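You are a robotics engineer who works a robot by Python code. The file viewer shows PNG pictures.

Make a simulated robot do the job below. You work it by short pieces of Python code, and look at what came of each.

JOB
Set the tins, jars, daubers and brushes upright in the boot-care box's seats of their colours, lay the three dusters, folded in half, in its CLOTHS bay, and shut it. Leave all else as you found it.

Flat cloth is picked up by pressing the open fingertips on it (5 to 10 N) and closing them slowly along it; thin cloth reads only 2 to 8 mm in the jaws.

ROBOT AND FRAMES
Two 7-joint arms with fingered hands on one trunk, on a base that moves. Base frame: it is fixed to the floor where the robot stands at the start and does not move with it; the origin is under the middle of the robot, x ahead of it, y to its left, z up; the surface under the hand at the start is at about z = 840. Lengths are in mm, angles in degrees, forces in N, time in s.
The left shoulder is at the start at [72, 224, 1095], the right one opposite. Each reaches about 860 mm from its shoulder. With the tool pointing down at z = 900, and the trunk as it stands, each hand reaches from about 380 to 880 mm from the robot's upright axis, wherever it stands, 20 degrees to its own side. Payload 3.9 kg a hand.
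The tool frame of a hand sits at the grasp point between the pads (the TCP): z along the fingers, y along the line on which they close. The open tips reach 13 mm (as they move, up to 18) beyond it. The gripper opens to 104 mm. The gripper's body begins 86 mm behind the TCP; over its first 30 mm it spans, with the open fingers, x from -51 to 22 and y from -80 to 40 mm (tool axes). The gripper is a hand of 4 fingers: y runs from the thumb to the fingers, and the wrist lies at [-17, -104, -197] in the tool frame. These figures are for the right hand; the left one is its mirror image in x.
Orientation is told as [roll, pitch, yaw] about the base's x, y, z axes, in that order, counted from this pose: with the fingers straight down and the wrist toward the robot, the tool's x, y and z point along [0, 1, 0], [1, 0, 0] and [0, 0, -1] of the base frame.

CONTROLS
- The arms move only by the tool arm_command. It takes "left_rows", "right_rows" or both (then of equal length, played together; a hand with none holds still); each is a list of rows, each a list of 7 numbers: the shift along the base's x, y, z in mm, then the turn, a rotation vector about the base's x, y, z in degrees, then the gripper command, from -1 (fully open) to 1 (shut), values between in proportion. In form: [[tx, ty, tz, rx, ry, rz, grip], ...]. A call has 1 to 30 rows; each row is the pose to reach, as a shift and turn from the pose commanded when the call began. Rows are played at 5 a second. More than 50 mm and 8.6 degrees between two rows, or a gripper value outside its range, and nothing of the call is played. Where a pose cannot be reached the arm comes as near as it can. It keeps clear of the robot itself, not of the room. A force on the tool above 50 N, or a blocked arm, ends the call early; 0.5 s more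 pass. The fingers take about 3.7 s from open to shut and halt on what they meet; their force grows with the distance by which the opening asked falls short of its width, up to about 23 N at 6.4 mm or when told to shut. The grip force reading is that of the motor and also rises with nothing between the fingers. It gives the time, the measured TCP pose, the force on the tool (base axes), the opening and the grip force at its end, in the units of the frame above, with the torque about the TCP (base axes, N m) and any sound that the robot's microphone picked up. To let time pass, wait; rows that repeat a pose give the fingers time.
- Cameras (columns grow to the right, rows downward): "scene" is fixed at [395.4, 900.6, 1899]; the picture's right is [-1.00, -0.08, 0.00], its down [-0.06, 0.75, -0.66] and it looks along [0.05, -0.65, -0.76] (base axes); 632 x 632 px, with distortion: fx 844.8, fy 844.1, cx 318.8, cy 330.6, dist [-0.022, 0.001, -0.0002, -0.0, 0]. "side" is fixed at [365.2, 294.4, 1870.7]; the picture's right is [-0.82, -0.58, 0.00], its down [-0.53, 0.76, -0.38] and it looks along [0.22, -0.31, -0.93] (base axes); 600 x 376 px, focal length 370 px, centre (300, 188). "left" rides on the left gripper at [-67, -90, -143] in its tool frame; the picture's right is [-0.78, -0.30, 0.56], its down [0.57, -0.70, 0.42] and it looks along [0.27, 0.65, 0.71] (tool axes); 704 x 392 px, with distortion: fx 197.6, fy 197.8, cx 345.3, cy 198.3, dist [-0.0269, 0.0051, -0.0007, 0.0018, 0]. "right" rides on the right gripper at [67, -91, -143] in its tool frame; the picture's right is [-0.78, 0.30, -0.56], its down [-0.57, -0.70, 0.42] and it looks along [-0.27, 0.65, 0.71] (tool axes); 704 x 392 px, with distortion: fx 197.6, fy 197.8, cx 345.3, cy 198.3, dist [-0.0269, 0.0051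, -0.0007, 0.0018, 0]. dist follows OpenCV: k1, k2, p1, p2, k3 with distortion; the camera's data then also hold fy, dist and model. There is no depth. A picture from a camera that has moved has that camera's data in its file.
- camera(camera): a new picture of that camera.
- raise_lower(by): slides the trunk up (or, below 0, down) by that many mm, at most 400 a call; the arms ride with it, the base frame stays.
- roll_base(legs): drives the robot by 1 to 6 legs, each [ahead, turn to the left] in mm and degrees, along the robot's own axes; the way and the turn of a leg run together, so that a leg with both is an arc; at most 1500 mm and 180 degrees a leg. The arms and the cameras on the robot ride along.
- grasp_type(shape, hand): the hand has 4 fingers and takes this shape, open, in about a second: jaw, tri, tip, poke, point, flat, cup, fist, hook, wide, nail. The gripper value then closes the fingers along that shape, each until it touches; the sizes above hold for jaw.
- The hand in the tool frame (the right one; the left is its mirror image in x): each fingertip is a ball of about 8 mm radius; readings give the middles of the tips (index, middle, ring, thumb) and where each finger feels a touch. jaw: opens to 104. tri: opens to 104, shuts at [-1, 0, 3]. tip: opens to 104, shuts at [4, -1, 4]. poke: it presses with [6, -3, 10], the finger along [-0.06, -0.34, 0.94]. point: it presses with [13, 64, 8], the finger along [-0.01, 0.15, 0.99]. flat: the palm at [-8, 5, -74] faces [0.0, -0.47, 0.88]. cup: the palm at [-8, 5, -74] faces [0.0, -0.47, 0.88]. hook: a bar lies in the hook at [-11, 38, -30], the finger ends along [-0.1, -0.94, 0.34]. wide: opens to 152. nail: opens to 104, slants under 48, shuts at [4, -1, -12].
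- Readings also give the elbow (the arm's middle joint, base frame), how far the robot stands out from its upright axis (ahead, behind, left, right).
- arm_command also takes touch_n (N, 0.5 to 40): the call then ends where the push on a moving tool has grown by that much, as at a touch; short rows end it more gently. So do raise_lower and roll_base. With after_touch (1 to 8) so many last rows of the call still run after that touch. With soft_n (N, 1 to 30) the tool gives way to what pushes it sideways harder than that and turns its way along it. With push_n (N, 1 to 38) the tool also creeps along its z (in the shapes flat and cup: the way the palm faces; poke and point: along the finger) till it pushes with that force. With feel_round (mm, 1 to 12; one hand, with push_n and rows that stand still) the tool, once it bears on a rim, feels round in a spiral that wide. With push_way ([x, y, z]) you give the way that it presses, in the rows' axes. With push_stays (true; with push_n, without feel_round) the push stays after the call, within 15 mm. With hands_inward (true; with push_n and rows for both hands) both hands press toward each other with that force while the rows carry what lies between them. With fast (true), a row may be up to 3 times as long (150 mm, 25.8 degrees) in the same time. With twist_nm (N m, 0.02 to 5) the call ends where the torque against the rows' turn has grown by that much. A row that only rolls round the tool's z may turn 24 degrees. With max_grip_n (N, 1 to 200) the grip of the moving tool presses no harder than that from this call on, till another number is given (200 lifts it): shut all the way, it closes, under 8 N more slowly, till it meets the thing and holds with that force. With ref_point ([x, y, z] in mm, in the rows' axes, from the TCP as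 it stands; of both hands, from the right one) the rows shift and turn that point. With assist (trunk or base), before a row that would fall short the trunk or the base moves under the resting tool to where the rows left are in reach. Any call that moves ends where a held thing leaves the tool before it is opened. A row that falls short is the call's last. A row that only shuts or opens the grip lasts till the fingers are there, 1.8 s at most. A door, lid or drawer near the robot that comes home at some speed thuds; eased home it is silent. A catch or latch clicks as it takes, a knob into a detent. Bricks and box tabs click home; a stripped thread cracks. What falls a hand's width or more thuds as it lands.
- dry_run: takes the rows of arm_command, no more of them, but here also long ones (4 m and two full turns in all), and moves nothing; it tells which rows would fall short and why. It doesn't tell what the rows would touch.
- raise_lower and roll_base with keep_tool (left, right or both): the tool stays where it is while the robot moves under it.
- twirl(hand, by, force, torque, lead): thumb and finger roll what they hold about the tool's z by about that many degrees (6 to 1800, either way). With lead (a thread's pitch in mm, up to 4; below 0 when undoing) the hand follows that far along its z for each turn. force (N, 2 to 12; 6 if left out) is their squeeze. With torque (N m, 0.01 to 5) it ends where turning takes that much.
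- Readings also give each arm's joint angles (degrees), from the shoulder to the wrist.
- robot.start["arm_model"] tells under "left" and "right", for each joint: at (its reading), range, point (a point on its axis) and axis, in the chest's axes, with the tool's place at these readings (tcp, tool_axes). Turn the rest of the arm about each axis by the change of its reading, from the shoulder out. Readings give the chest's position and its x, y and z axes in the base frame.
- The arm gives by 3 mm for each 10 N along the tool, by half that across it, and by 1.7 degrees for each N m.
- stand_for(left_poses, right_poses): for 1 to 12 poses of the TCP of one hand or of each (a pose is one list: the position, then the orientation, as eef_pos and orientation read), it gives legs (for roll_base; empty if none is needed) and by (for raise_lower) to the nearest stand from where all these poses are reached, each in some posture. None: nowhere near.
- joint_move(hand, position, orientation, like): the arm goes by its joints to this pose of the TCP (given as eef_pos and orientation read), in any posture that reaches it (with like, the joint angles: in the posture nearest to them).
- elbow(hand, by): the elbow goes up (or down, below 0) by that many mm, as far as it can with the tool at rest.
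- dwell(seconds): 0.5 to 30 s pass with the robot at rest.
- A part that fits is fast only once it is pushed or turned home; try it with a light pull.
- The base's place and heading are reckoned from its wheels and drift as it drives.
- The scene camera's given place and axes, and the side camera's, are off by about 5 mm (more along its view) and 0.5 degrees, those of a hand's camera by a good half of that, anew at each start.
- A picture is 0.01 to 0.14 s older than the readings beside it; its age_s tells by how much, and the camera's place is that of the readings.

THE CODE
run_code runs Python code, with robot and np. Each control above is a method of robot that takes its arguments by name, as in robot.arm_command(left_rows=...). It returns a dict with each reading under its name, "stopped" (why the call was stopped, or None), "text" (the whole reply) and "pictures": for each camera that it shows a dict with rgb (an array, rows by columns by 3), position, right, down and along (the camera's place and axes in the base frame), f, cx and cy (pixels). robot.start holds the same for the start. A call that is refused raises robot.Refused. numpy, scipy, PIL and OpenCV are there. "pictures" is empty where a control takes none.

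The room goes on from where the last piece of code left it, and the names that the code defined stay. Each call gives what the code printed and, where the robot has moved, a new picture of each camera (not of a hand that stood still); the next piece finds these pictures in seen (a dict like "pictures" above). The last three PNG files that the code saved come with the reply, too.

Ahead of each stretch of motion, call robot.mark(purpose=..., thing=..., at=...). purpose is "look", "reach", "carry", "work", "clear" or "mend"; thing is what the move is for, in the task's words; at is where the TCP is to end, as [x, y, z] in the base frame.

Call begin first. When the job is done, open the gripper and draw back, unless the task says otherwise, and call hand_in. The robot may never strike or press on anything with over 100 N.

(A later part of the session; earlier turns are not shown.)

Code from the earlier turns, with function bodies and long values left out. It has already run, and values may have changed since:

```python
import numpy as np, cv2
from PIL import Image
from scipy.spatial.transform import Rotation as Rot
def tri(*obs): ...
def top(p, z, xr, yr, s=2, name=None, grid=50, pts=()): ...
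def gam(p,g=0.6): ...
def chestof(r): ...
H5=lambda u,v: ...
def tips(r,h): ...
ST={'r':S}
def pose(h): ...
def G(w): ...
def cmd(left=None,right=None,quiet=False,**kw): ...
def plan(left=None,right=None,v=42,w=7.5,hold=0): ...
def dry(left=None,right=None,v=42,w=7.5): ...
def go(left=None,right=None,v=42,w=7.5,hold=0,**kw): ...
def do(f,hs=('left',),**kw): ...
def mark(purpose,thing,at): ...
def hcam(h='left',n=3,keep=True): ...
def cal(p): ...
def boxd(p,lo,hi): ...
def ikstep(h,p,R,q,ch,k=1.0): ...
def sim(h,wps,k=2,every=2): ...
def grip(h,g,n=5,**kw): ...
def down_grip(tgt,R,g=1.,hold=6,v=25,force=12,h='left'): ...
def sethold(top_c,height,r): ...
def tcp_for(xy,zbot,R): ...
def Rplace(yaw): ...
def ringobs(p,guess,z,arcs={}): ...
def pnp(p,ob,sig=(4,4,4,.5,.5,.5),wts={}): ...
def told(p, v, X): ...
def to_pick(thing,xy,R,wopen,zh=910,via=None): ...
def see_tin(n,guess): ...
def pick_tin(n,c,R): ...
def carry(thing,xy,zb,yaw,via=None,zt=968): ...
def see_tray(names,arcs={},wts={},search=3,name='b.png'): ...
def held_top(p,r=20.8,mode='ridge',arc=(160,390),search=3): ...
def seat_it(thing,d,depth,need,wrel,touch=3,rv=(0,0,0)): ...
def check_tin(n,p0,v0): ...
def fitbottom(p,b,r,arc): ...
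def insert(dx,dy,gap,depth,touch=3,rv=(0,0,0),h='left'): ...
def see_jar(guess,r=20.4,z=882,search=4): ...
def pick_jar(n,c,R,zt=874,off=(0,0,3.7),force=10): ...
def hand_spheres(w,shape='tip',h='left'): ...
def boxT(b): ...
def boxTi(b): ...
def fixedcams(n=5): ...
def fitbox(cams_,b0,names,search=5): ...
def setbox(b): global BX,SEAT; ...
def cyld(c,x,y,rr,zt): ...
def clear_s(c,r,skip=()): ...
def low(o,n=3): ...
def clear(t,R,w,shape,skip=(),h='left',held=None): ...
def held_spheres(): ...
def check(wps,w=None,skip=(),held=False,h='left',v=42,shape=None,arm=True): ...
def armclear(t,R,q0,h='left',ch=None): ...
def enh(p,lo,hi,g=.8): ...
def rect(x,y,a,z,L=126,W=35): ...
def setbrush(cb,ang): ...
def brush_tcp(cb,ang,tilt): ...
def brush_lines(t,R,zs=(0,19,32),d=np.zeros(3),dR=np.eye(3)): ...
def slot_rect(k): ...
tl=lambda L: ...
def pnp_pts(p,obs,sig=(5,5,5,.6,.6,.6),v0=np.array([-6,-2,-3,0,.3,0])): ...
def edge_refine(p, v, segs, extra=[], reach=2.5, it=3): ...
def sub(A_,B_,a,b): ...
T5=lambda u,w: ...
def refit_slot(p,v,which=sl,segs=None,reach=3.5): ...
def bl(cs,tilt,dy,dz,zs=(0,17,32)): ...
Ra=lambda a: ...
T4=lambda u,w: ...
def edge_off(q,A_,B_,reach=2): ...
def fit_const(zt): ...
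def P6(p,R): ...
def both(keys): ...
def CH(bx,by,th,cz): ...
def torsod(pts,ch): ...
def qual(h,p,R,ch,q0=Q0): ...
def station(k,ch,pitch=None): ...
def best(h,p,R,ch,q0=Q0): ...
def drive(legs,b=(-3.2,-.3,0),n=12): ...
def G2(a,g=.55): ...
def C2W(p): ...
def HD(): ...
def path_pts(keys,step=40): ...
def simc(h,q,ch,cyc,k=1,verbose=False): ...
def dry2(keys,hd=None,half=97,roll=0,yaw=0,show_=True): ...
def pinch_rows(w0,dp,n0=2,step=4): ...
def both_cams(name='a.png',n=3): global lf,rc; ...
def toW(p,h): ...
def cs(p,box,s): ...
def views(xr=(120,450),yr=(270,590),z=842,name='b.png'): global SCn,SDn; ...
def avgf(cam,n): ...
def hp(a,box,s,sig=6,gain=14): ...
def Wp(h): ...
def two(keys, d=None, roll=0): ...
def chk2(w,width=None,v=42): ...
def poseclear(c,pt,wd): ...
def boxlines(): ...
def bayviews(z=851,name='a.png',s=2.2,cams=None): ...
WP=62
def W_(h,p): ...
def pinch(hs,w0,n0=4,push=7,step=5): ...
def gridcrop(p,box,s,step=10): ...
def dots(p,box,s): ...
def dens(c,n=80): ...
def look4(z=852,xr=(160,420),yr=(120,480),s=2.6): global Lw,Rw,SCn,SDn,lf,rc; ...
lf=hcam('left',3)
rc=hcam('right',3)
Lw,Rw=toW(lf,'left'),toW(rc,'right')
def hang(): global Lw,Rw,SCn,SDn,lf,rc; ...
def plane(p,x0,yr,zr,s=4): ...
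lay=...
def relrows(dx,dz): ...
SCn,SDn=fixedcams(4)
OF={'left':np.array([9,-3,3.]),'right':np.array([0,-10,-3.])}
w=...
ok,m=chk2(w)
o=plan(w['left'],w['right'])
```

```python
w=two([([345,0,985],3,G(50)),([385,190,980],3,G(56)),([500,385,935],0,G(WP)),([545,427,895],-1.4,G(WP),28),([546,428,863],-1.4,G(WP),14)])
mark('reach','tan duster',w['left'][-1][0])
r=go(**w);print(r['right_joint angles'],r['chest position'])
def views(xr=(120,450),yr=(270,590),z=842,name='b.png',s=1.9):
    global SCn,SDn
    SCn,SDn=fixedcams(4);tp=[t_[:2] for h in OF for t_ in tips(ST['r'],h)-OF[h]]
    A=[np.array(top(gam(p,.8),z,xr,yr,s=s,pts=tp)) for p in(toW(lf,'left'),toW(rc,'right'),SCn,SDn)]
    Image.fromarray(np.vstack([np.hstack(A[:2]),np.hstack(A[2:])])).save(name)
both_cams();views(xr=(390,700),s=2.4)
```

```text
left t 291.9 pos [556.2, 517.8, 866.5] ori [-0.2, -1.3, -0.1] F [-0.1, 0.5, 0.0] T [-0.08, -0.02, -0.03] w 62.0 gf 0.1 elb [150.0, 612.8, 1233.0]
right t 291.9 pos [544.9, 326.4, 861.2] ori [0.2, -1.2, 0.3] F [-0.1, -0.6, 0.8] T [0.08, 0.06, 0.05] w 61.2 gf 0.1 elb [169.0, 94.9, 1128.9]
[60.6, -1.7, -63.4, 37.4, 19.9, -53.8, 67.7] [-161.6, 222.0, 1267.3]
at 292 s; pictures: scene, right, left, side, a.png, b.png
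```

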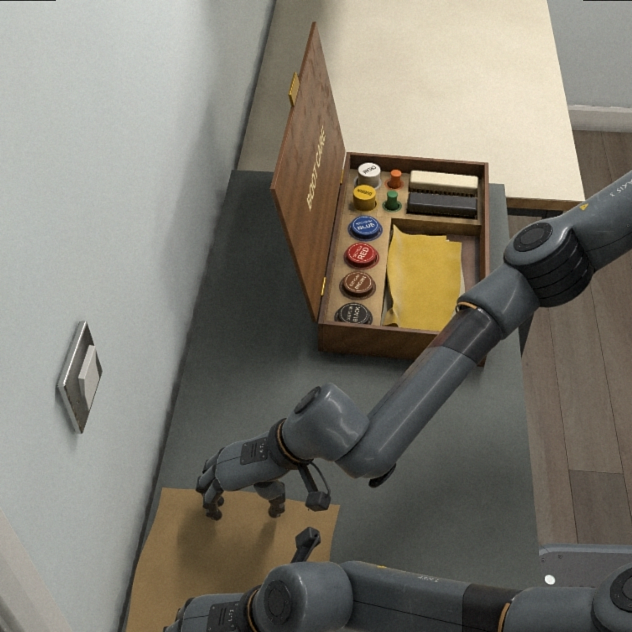

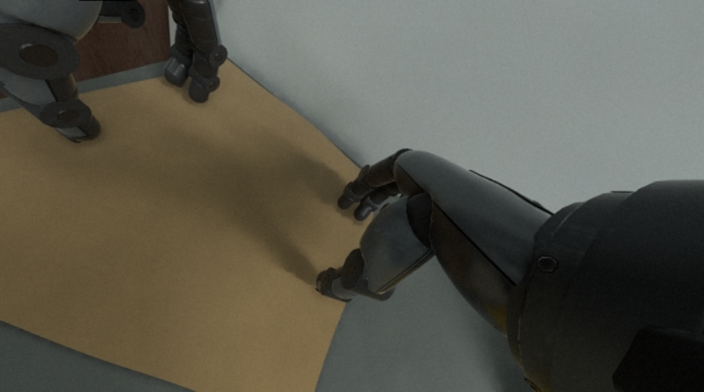

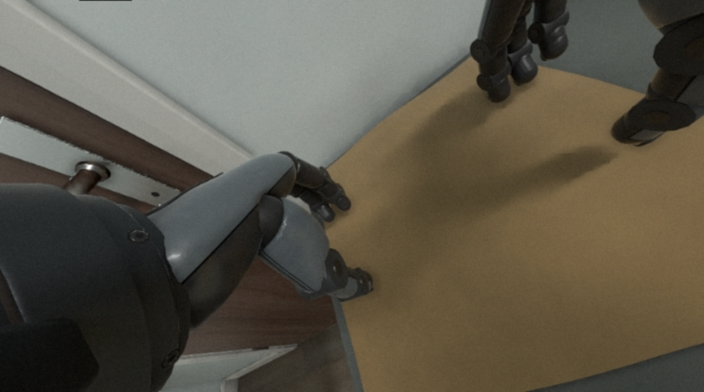

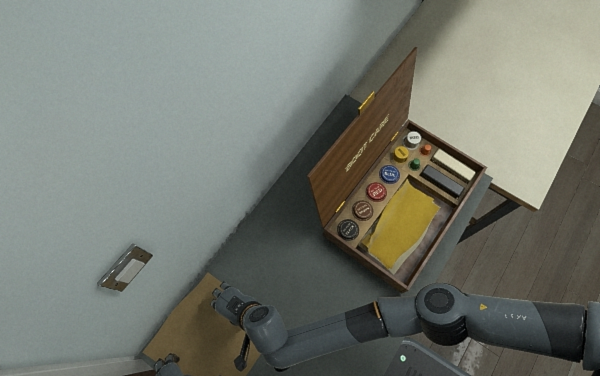

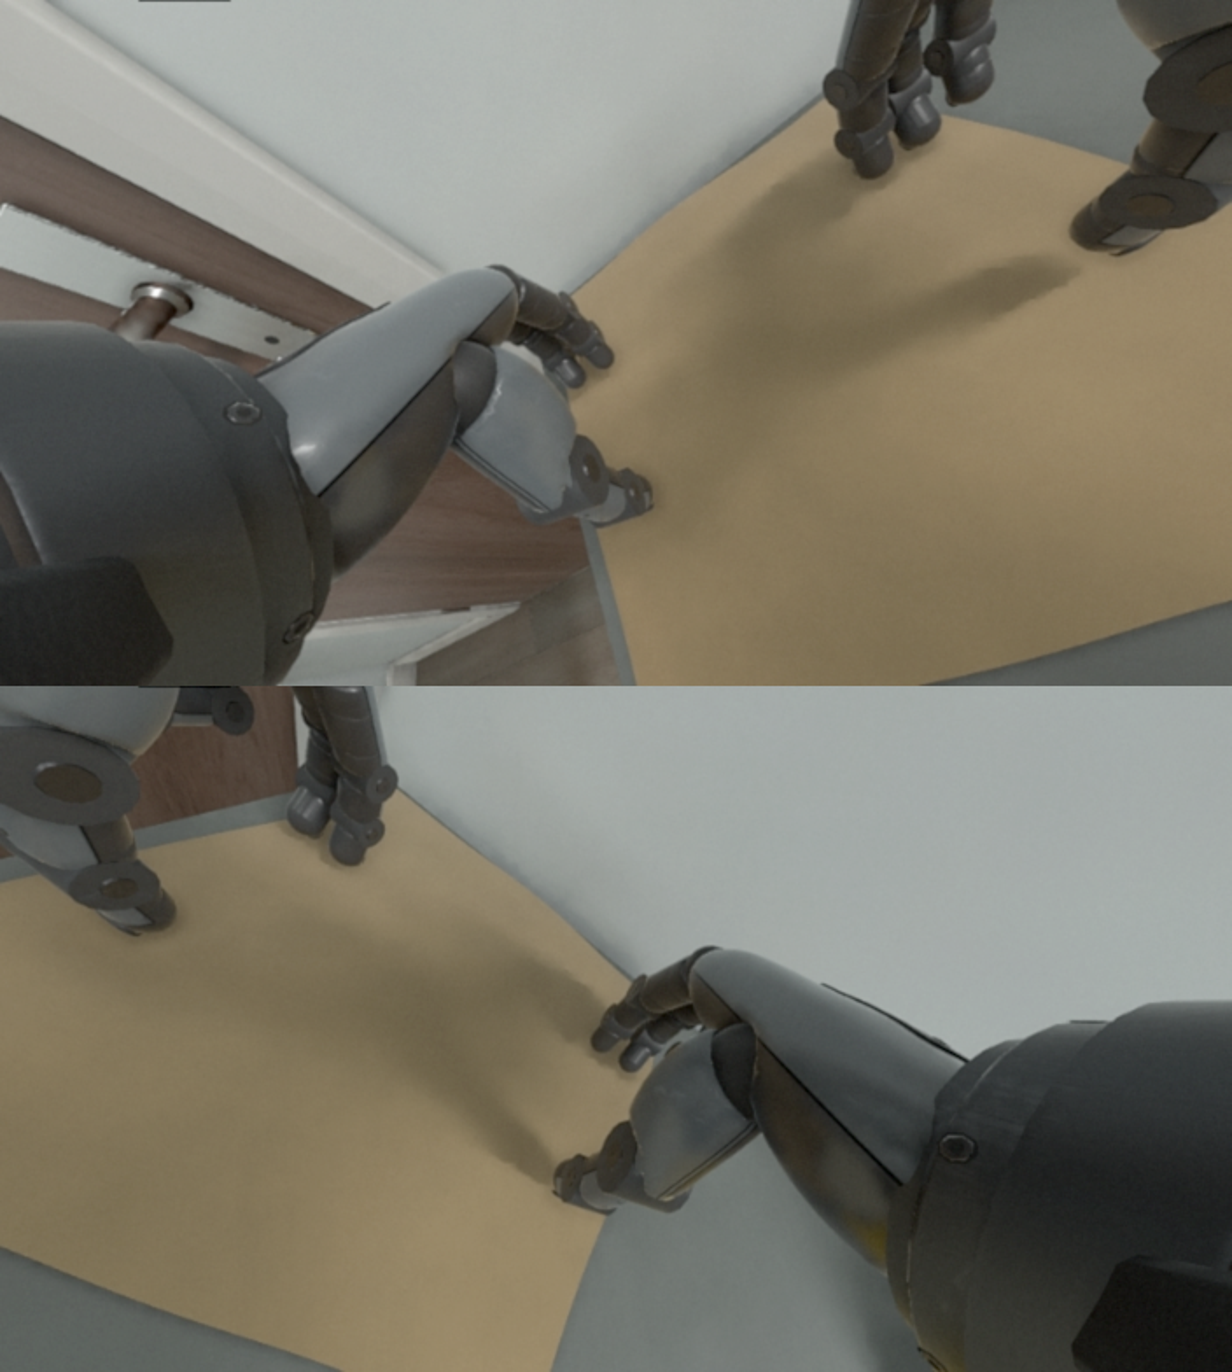

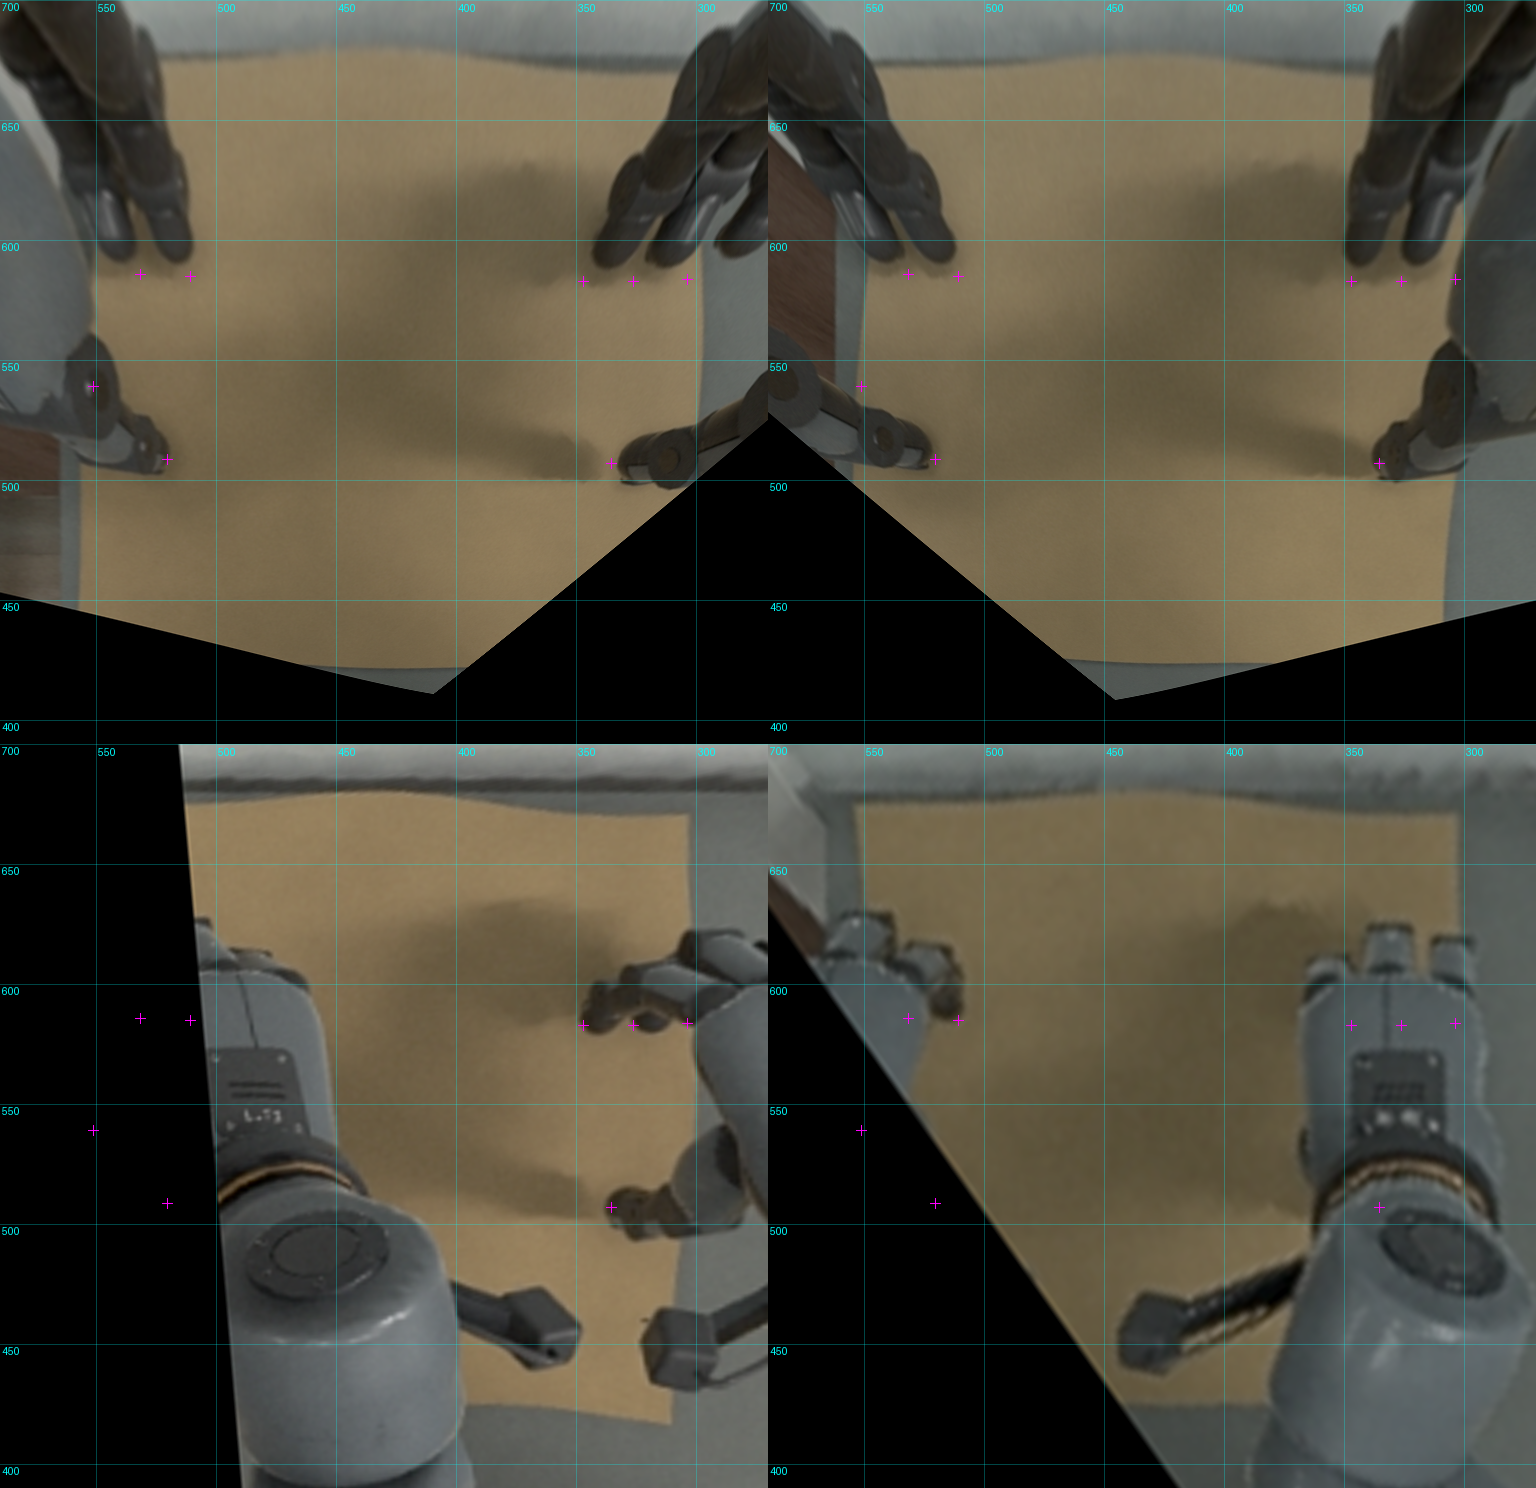

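```python
g=G(WP)
mark('work','tan duster',pose('left')[0]+[-5,0,-10])
r=cmd(left=[[-4,0,-4,0,-.2,0,g],[-5,0,-6,0,-.3,0,g]],right=[[-2,0,-4,0,0,0,g],[-3,0,-7,0,0,0,g]])
r=pinch(['left','right'],WP,n0=5)
for h in OF:print(r[h+'_fingertips'],r.get(h+'_touch'))
both_cams();views(xr=(390,700),s=2.4)
```

```text
left t 292.7 pos [552.0, 517.8, 860.9] ori [-0.2, -1.8, 0.0] F [0.0, 0.1, 0.0] T [-0.03, -0.01, -0.01] w 62.0 gf 0.1 elb [145.9, 617.0, 1228.0]
right t 292.7 pos [541.5, 326.2, 853.1] ori [0.1, -1.2, 0.2] F [-0.1, -0.5, 0.7] T [0.06, 0.05, 0.03] w 61.2 gf 0.1 elb [170.9, 90.9, 1129.0]
STOPPED: stopped in row 7 (left hand): the held thing left the tool; the commanded pose is now the measured one
left t 294.9 pos [552.4, 517.2, 859.2] ori [-0.2, -1.6, 0.0] F [2.2, 0.1, 2.7] T [-0.04, 0.04, -0.02] w 54.4 gf 0.1 elb [148.1, 615.1, 1227.1]
right t 294.9 pos [542.6, 326.3, 849.9] ori [0.3, -1.0, 0.4] F [2.0, -0.6, 3.6] T [0.08, 0.11, 0.04] w 51.8 gf 0.1 elb [170.0, 96.9, 1131.1]
    left_mean force: [-0.4, 0.26, 5.31]
    right_mean force: [-0.65, -0.8, 4.3]
left t 300.3 pos [553.0, 517.2, 858.1] ori [-0.4, -2.1, 0.0] F [3.7, -0.4, 7.7] T [-0.1, -0.09, 0.04] w 5.6 gf 19.9 elb [147.0, 615.2, 1223.1]
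right t 300.3 pos [542.9, 326.9, 849.1] ori [0.1, -1.6, 0.6] F [4.3, 0.0, 9.0] T [-0.01, -0.05, 0.13] w 10.2 gf 20.0 elb [167.8, 99.1, 1130.0]
    left_mean force: [1.34, 0.08, 6.8]
    right_mean force: [2.5, -0.21, 6.88]
[[-7.9, 12.1, 2.7], [10.5, 6.6, 1.2], [30.3, -4.7, -63.6], [-3.2, 2.0, -0.9]] None
[[8.4, 13.3, 2.7], [-11.0, 14.9, 3.9], [-29.6, 10.3, 0.7], [1.1, -2.9, 0.6]] None
at 300 s; pictures: scene, right, left, side, a.png, b.png
```

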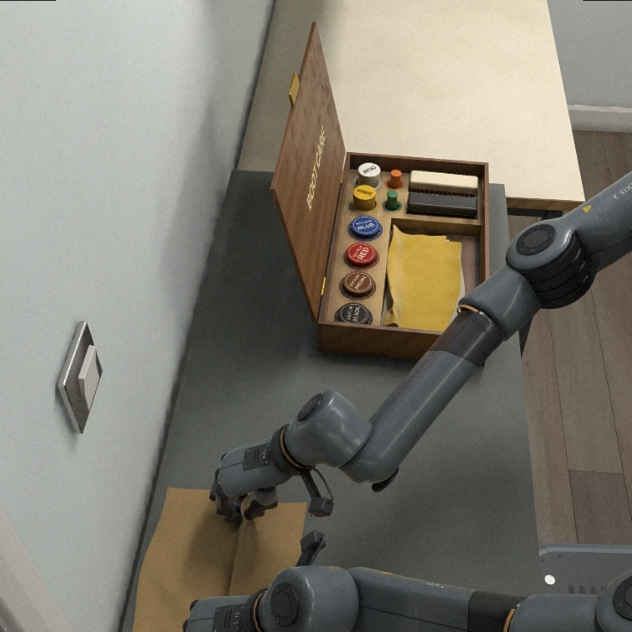

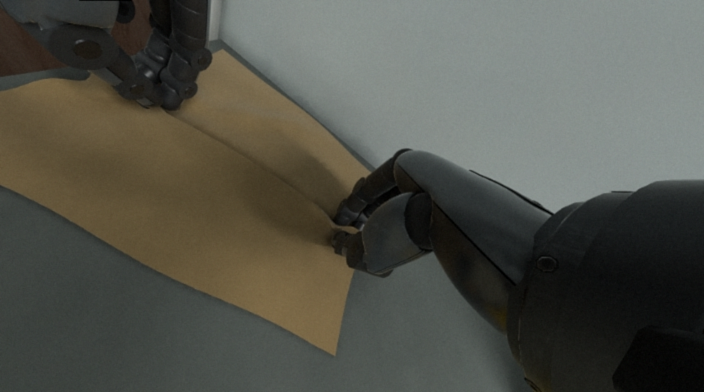

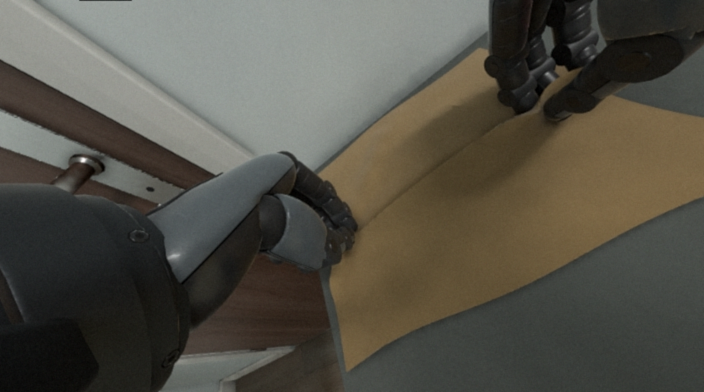

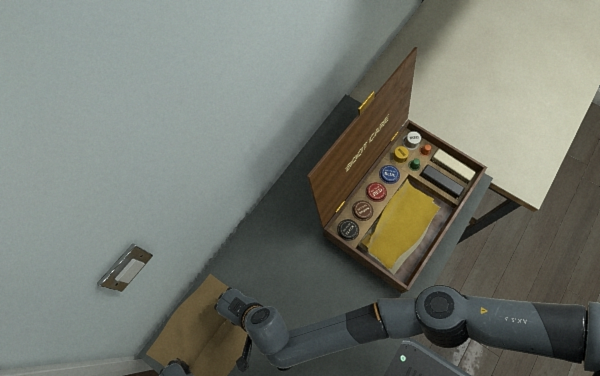

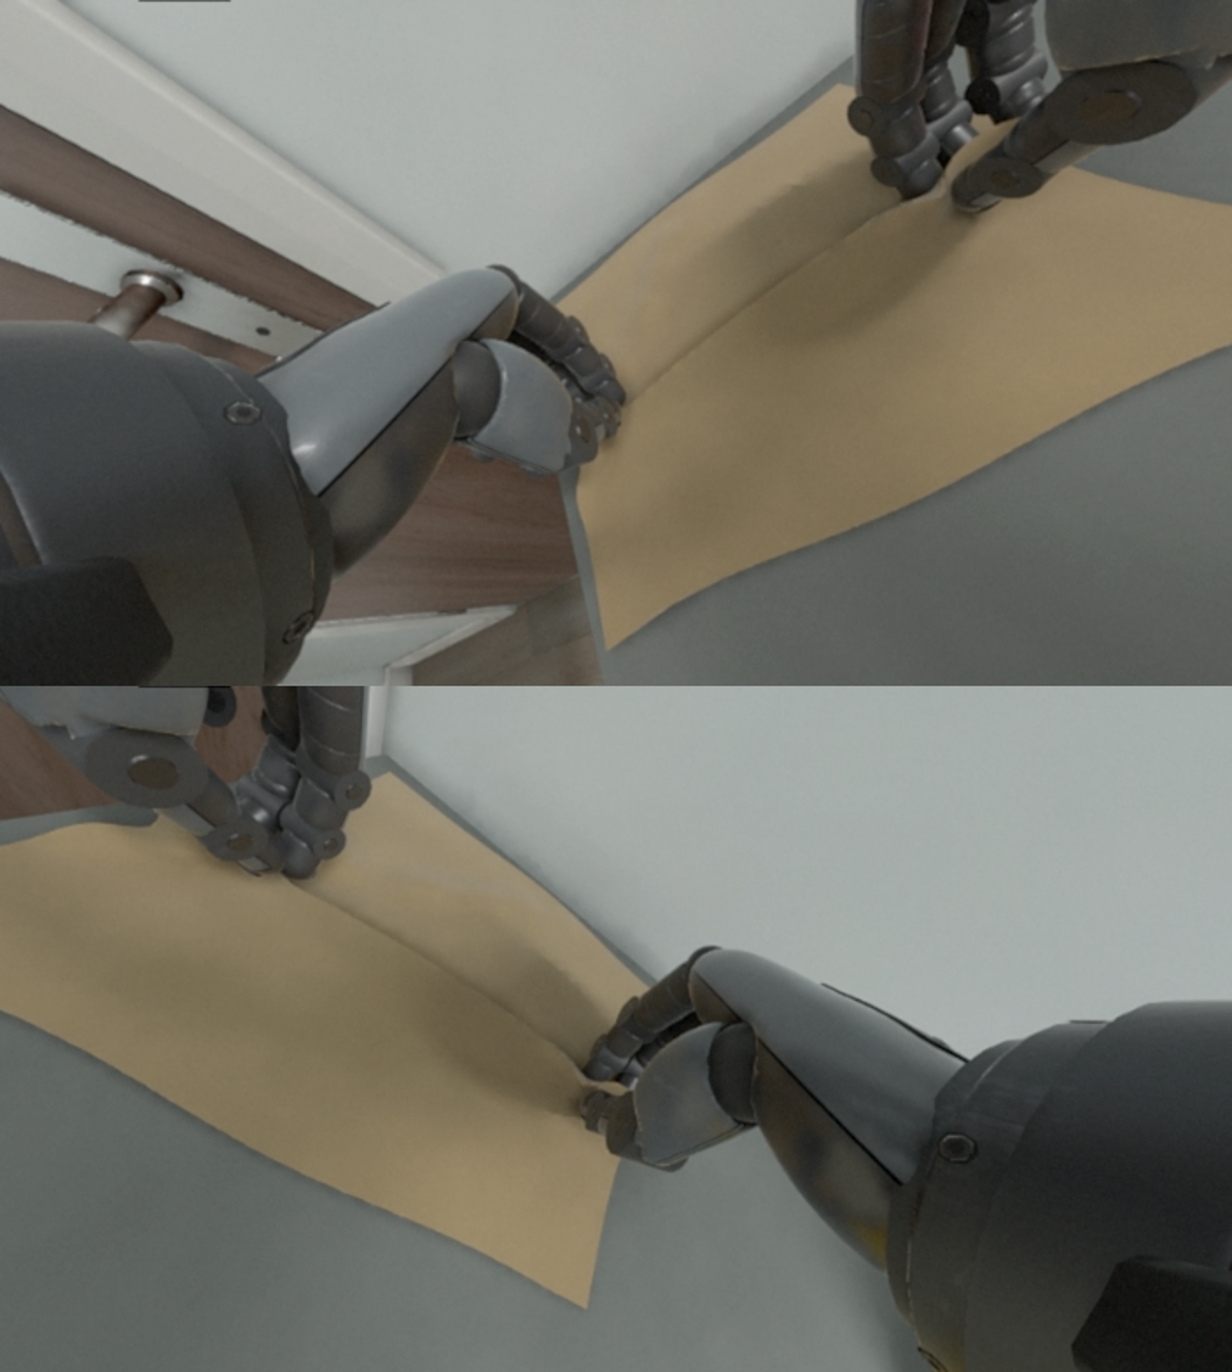

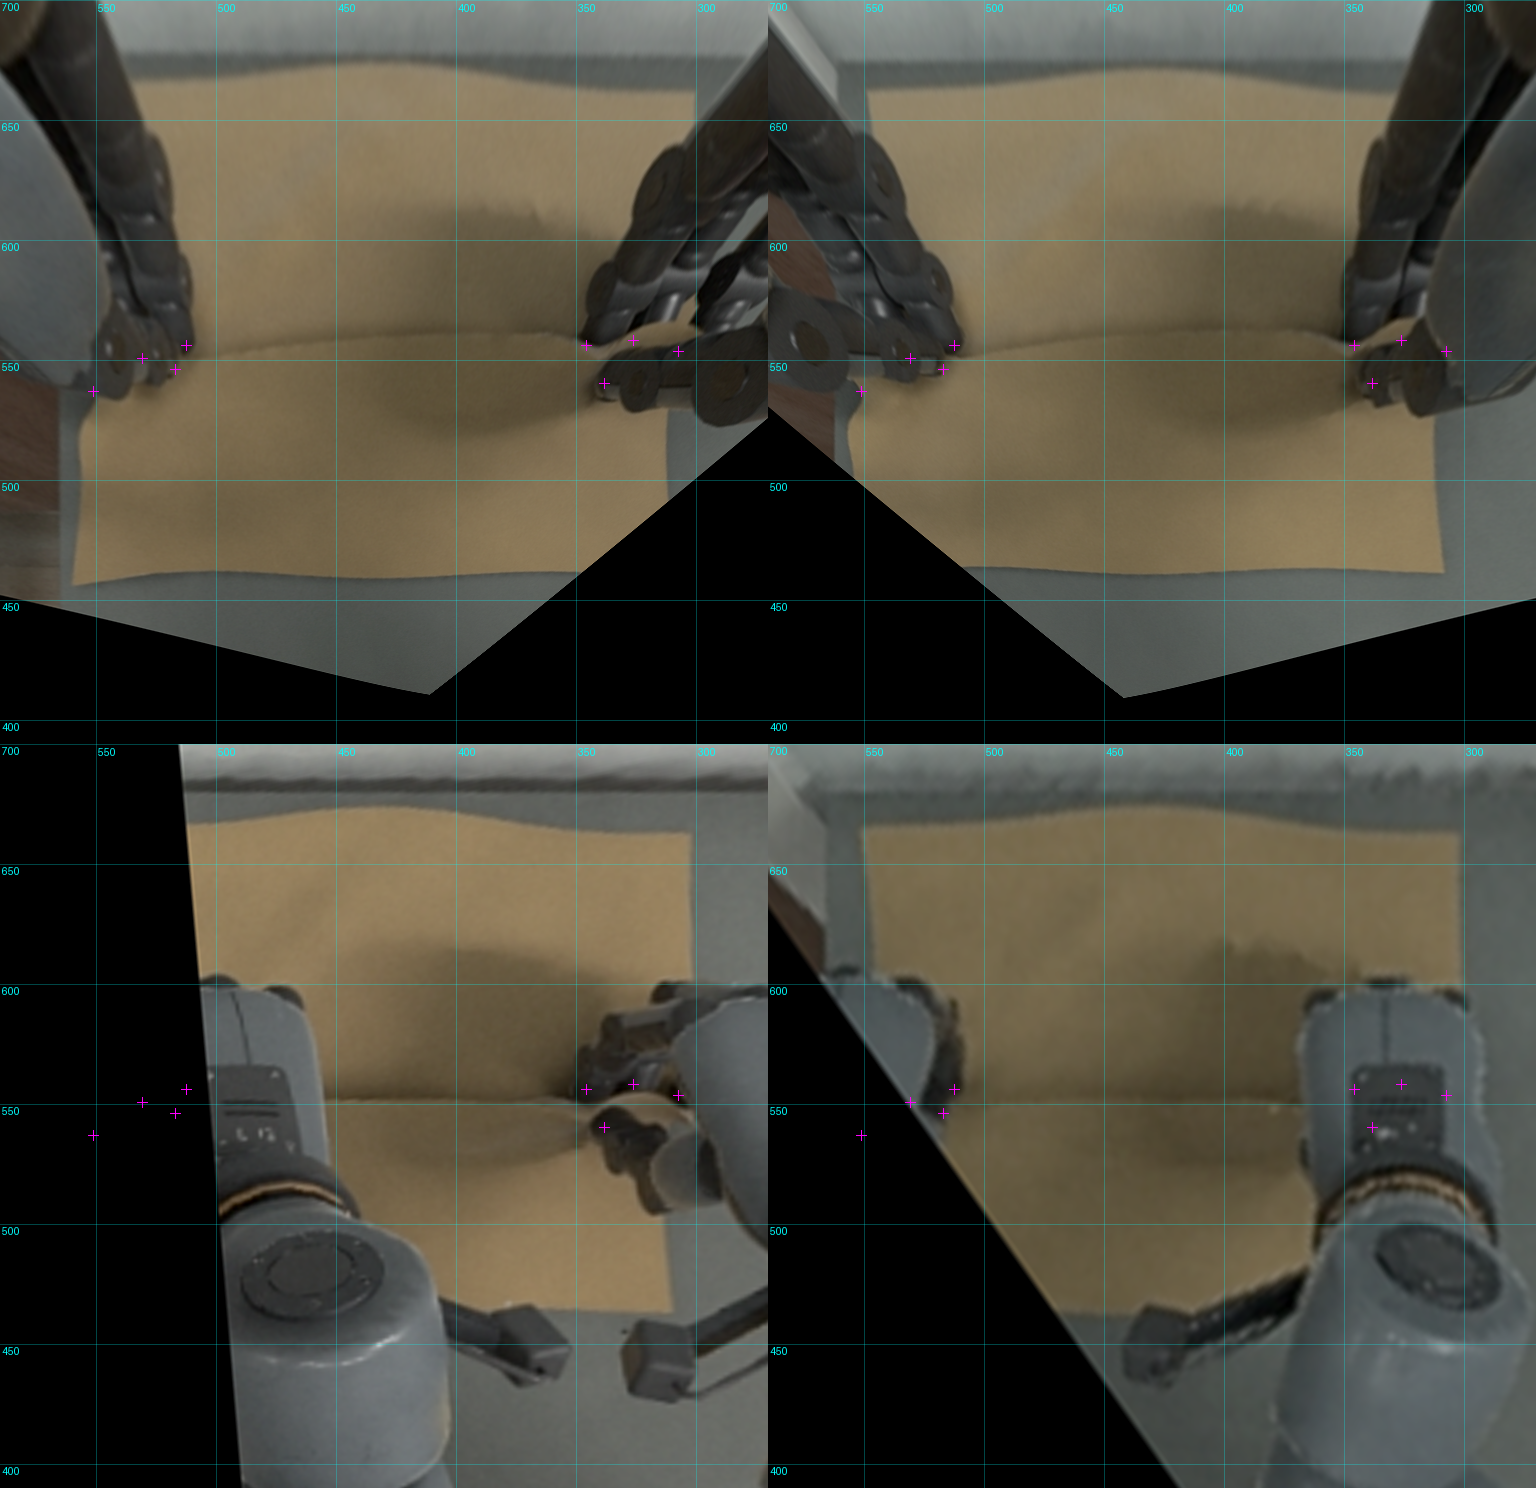

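```python
import inspect
DH=Wp('left')-Wp('right');print(DH);DH[2]=0
c=(Wp('left')+Wp('right'))/2;print(c)
cx,cy=c[:2]
w=two([([cx,cy,885],-1.5,1,12),([cx,cy,950],0,1,22),([520,415,1005],4,1,28),([430,360,1045],8,1,34)])
ok,m=chk2(w)
if ok:
    mark('carry','tan duster',w['left'][-1][0]);r=go(**w)
    hang()
```

```text
[  1.1 183.3   3. ]
[543.5 428.6 853.6]
14 rows {'left': {'table': (4.0, 0), 'wall': (108.7, 5), 'lid': (368.1, 13), 'leftw': (399.4, 0)}, 'right': {'table': (1.0, 0), 'wall': (109.8, 5), 'lid': (192.0, 13), 'leftw': (229.9, 13)}} every row is in reach
left t 303.8 pos [437.3, 449.2, 1043.1] ori [0.3, 8.4, 0.1] F [0.3, -0.5, -0.1] T [-0.08, 0.04, -0.03] w 2.8 gf 19.9 elb [92.0, 665.9, 1356.0]
right t 303.8 pos [427.3, 259.0, 1036.6] ori [0.0, 8.8, -0.4] F [0.0, 0.5, 0.6] T [0.06, 0.05, 0.02] w 7.2 gf 20.1 elb [187.9, -49.0, 1144.1]
[ 428.3  452.2 1040.1] [ 427.3  269.  1039.6]
at 304 s; pictures: scene, right, left, side, a.png, b.png, c.png
```

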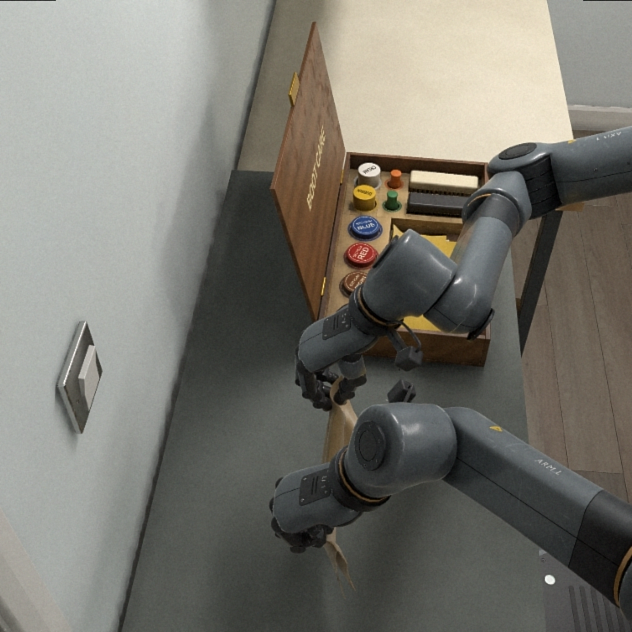

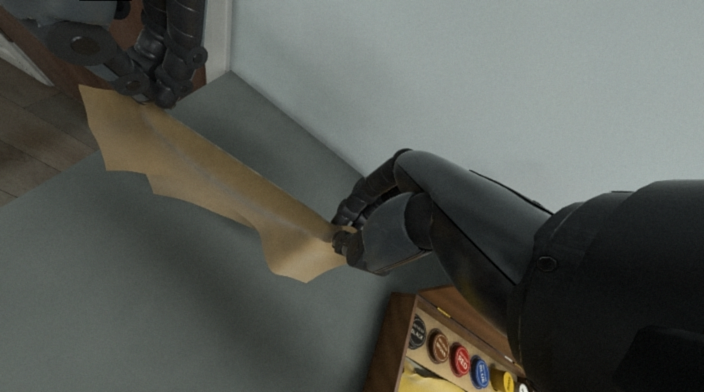

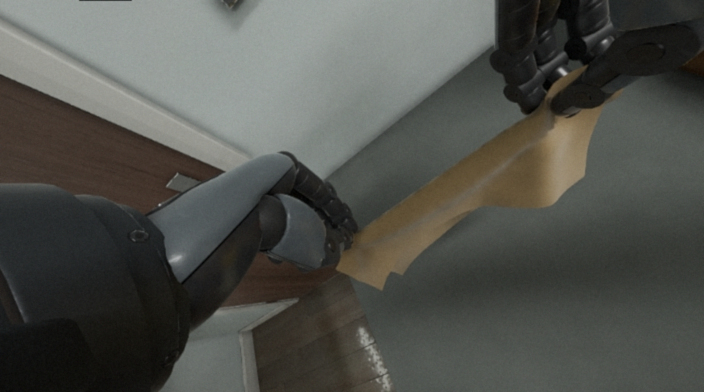

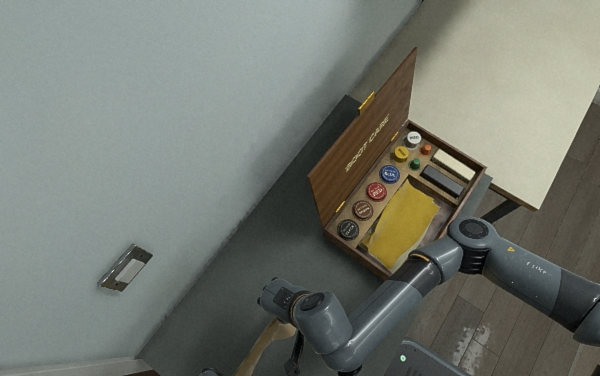

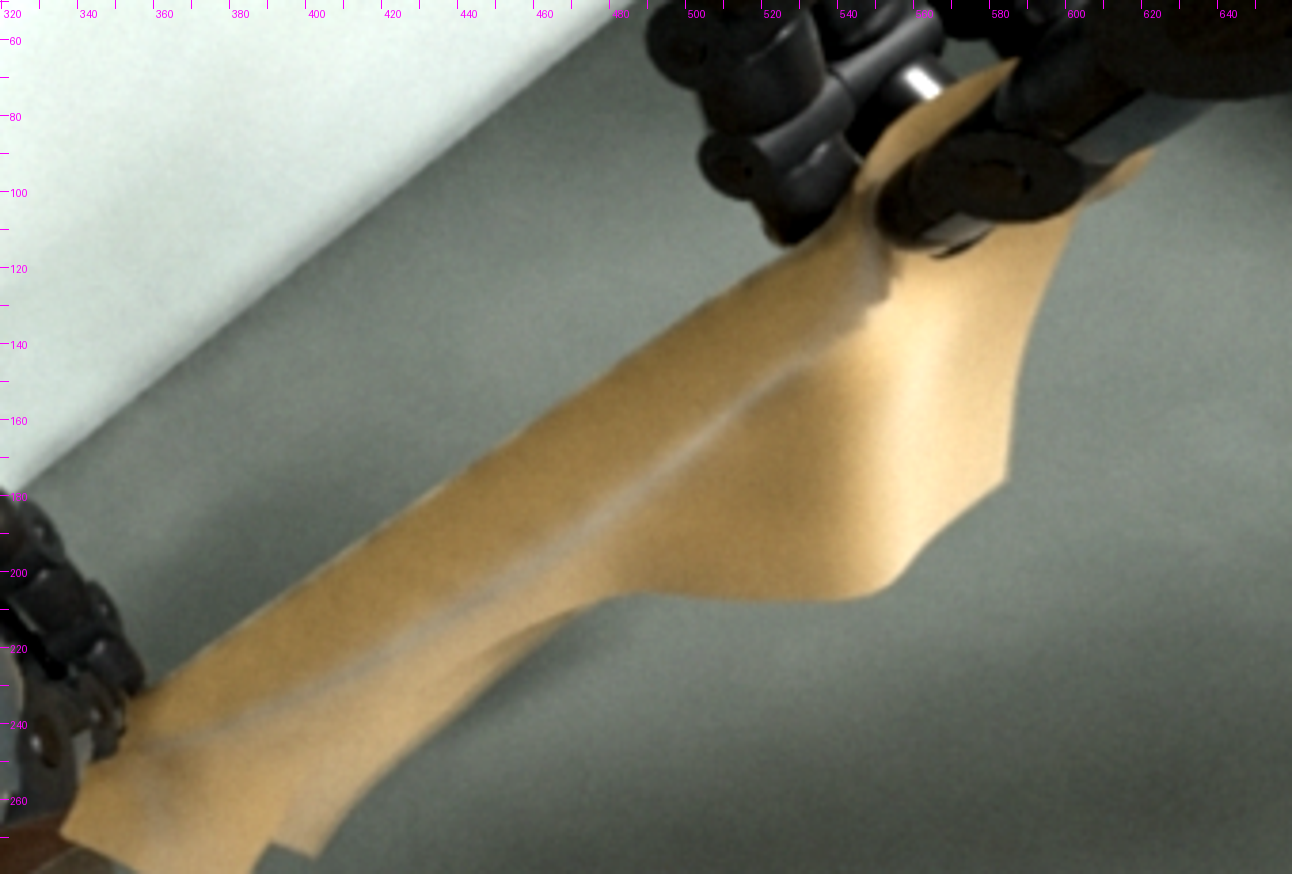

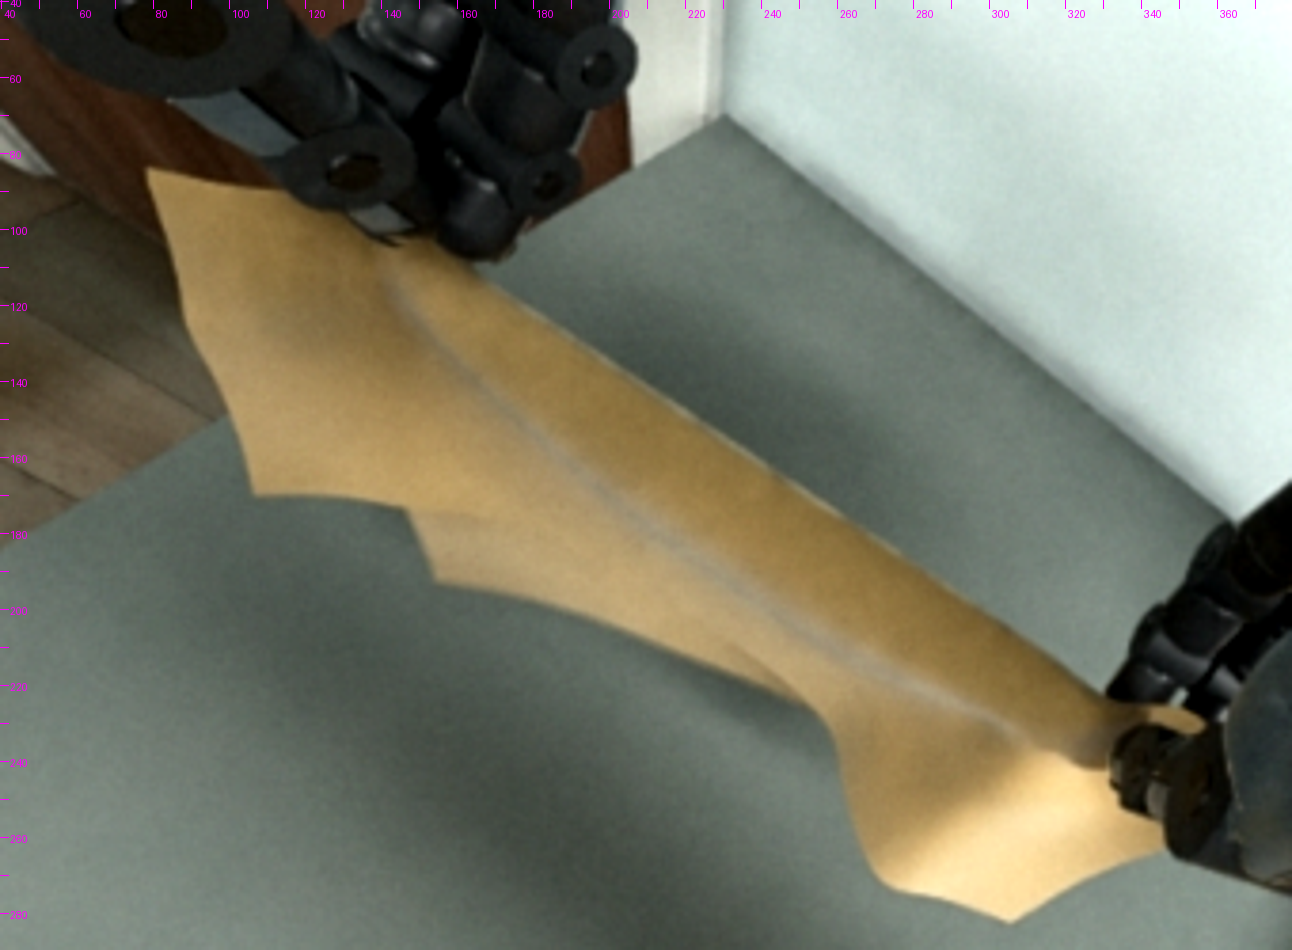

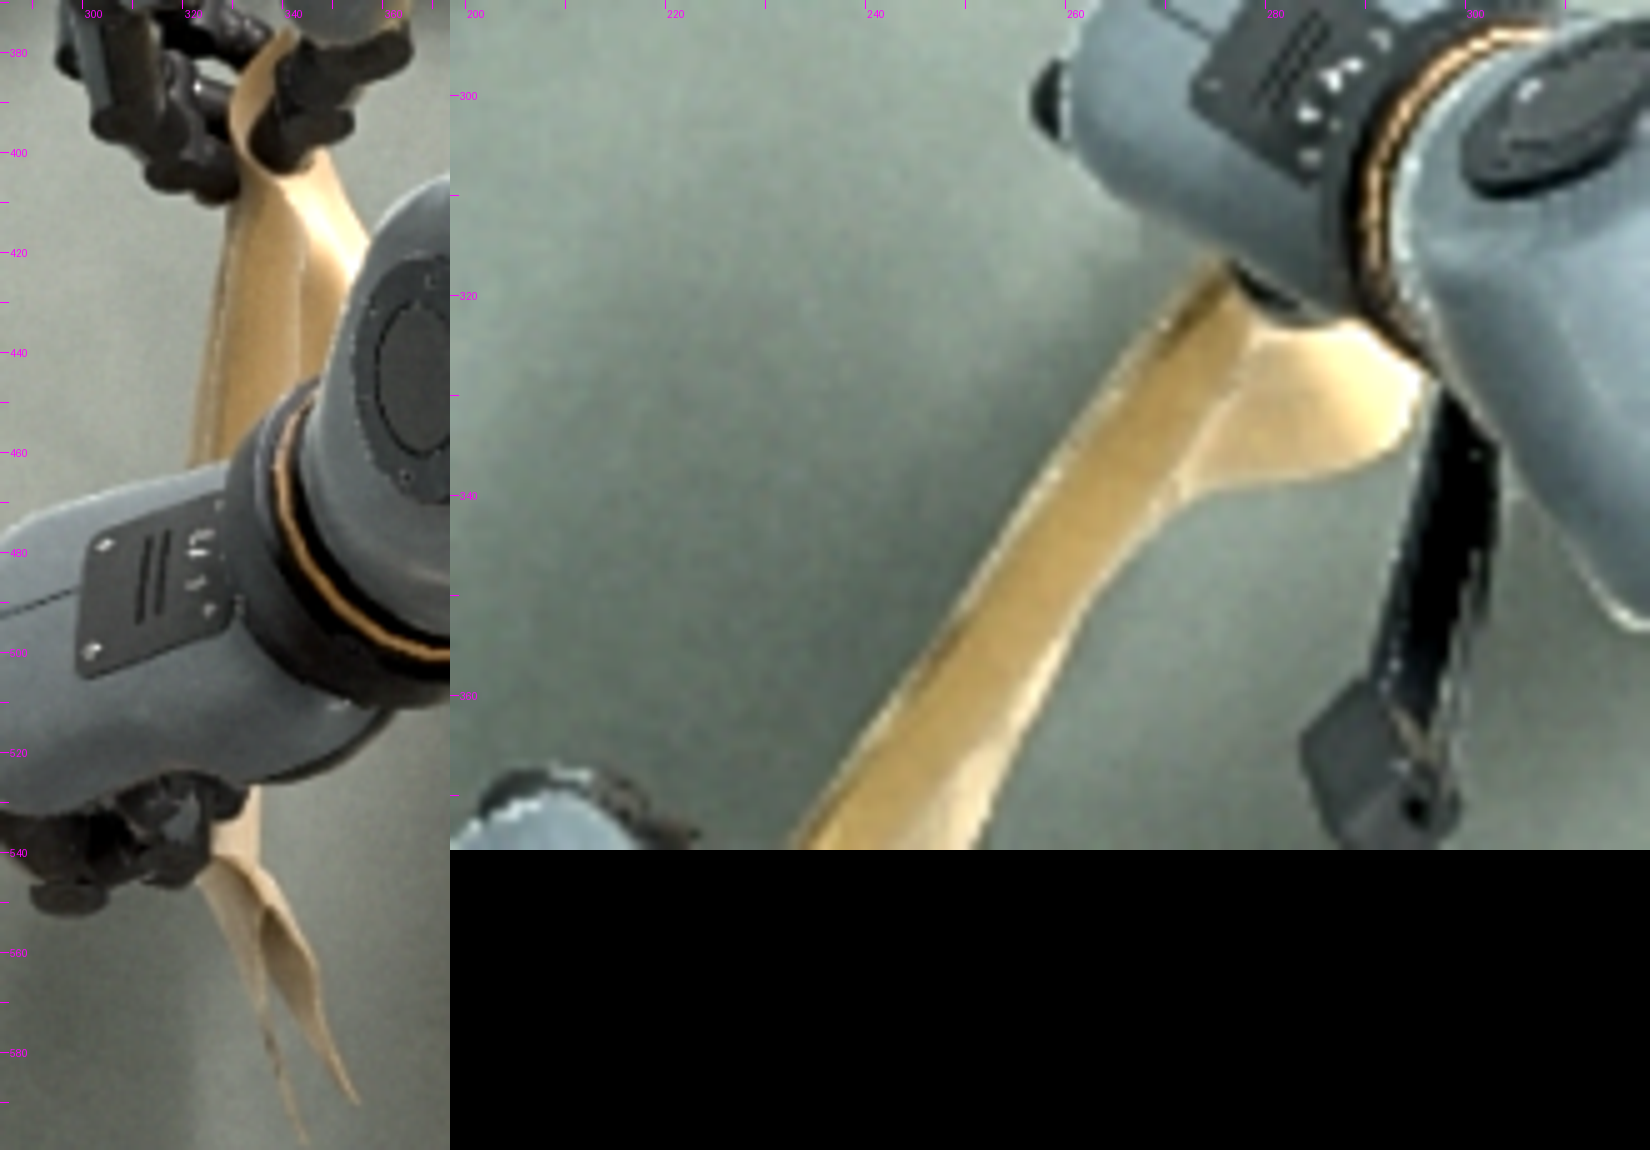

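```python
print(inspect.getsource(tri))
for n,obs in [('L front',[(Rw,(106,169.5)),(Lw,(382,289)),(SCn,(354.5,591))]),('L back',[(Rw,(154,192)),(Lw,(402,274)),(SCn,(345,599))]),('L fold',[(Rw,(78.5,84)),(Lw,(336,268)),(SCn,(335,551))]),
  ('R front corner',[(Rw,(305,282)),(Lw,(584,176))]),('R bulge',[(Rw,(272,274)),(Lw,(550,205))]),('R flap',[(Lw,(588,65)),(SCn,(342,375))])]:
    print(n,tri(obs))
print([ (h,(tips(ST['r'],h)-OF[h]).round(0)) for h in OF])
```

```text
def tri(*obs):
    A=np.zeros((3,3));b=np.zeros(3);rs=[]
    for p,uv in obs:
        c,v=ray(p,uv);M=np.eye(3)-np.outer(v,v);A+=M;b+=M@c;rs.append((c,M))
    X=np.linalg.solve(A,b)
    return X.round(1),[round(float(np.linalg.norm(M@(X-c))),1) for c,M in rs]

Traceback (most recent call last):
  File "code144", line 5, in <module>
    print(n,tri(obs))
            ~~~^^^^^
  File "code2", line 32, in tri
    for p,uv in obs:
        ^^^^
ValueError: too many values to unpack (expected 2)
at 304 s; pictures: none, as the robot has not moved
```

```python
for n,obs in [('L front',[(Rw,(106,169.5)),(Lw,(382,289)),(SCn,(354.5,591))]),('L back',[(Rw,(154,192)),(Lw,(402,274)),(SCn,(345,599))]),('L fold',[(Rw,(78.5,84)),(Lw,(336,268)),(SCn,(335,551))]),
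  ('R front corner',[(Rw,(305,282)),(Lw,(584,176))]),('R bulge',[(Rw,(272,274)),(Lw,(550,205))]),('R flap',[(Lw,(588,65)),(SCn,(342,375))])]:
    print(n,tri(*obs))
print([ (h,(tips(ST['r'],h)-OF[h]).round(0)) for h in OF])
gridcrop(gam(lf,.7),(480,20,704,230),5).save('a.png')
gridcrop(gam(rc,.7),(230,170,420,300),6).save('b.png')
```

```text
L front (array([389.1, 479.4, 942.7]), [2.7, 3.0, 0.5])
L back (array([400.9, 463.1, 880. ]), [3.4, 3.0, 0.9])
L fold (array([ 413. ,  476.2, 1035.1]), [2.3, 2.9, 0.8])
R front corner (array([385.6, 262. , 970.7]), [2.2, 2.2])
R bulge (array([377.3, 299.3, 979.3]), [1.2, 1.2])
R flap (array([ 422.4,  257. , 1061.1]), [4.9, 4.9])
[('left', array([[ 438.,  444., 1036.],
       [ 431.,  463., 1040.],
       [ 433.,  482., 1104.],
       [ 430.,  453., 1041.]])), ('right', array([[ 440.,  277., 1034.],
       [ 439.,  258., 1033.],
       [ 434.,  239., 1038.],
       [ 424.,  270., 1039.]]))]
at 304 s; pictures: a.png, b.png
```

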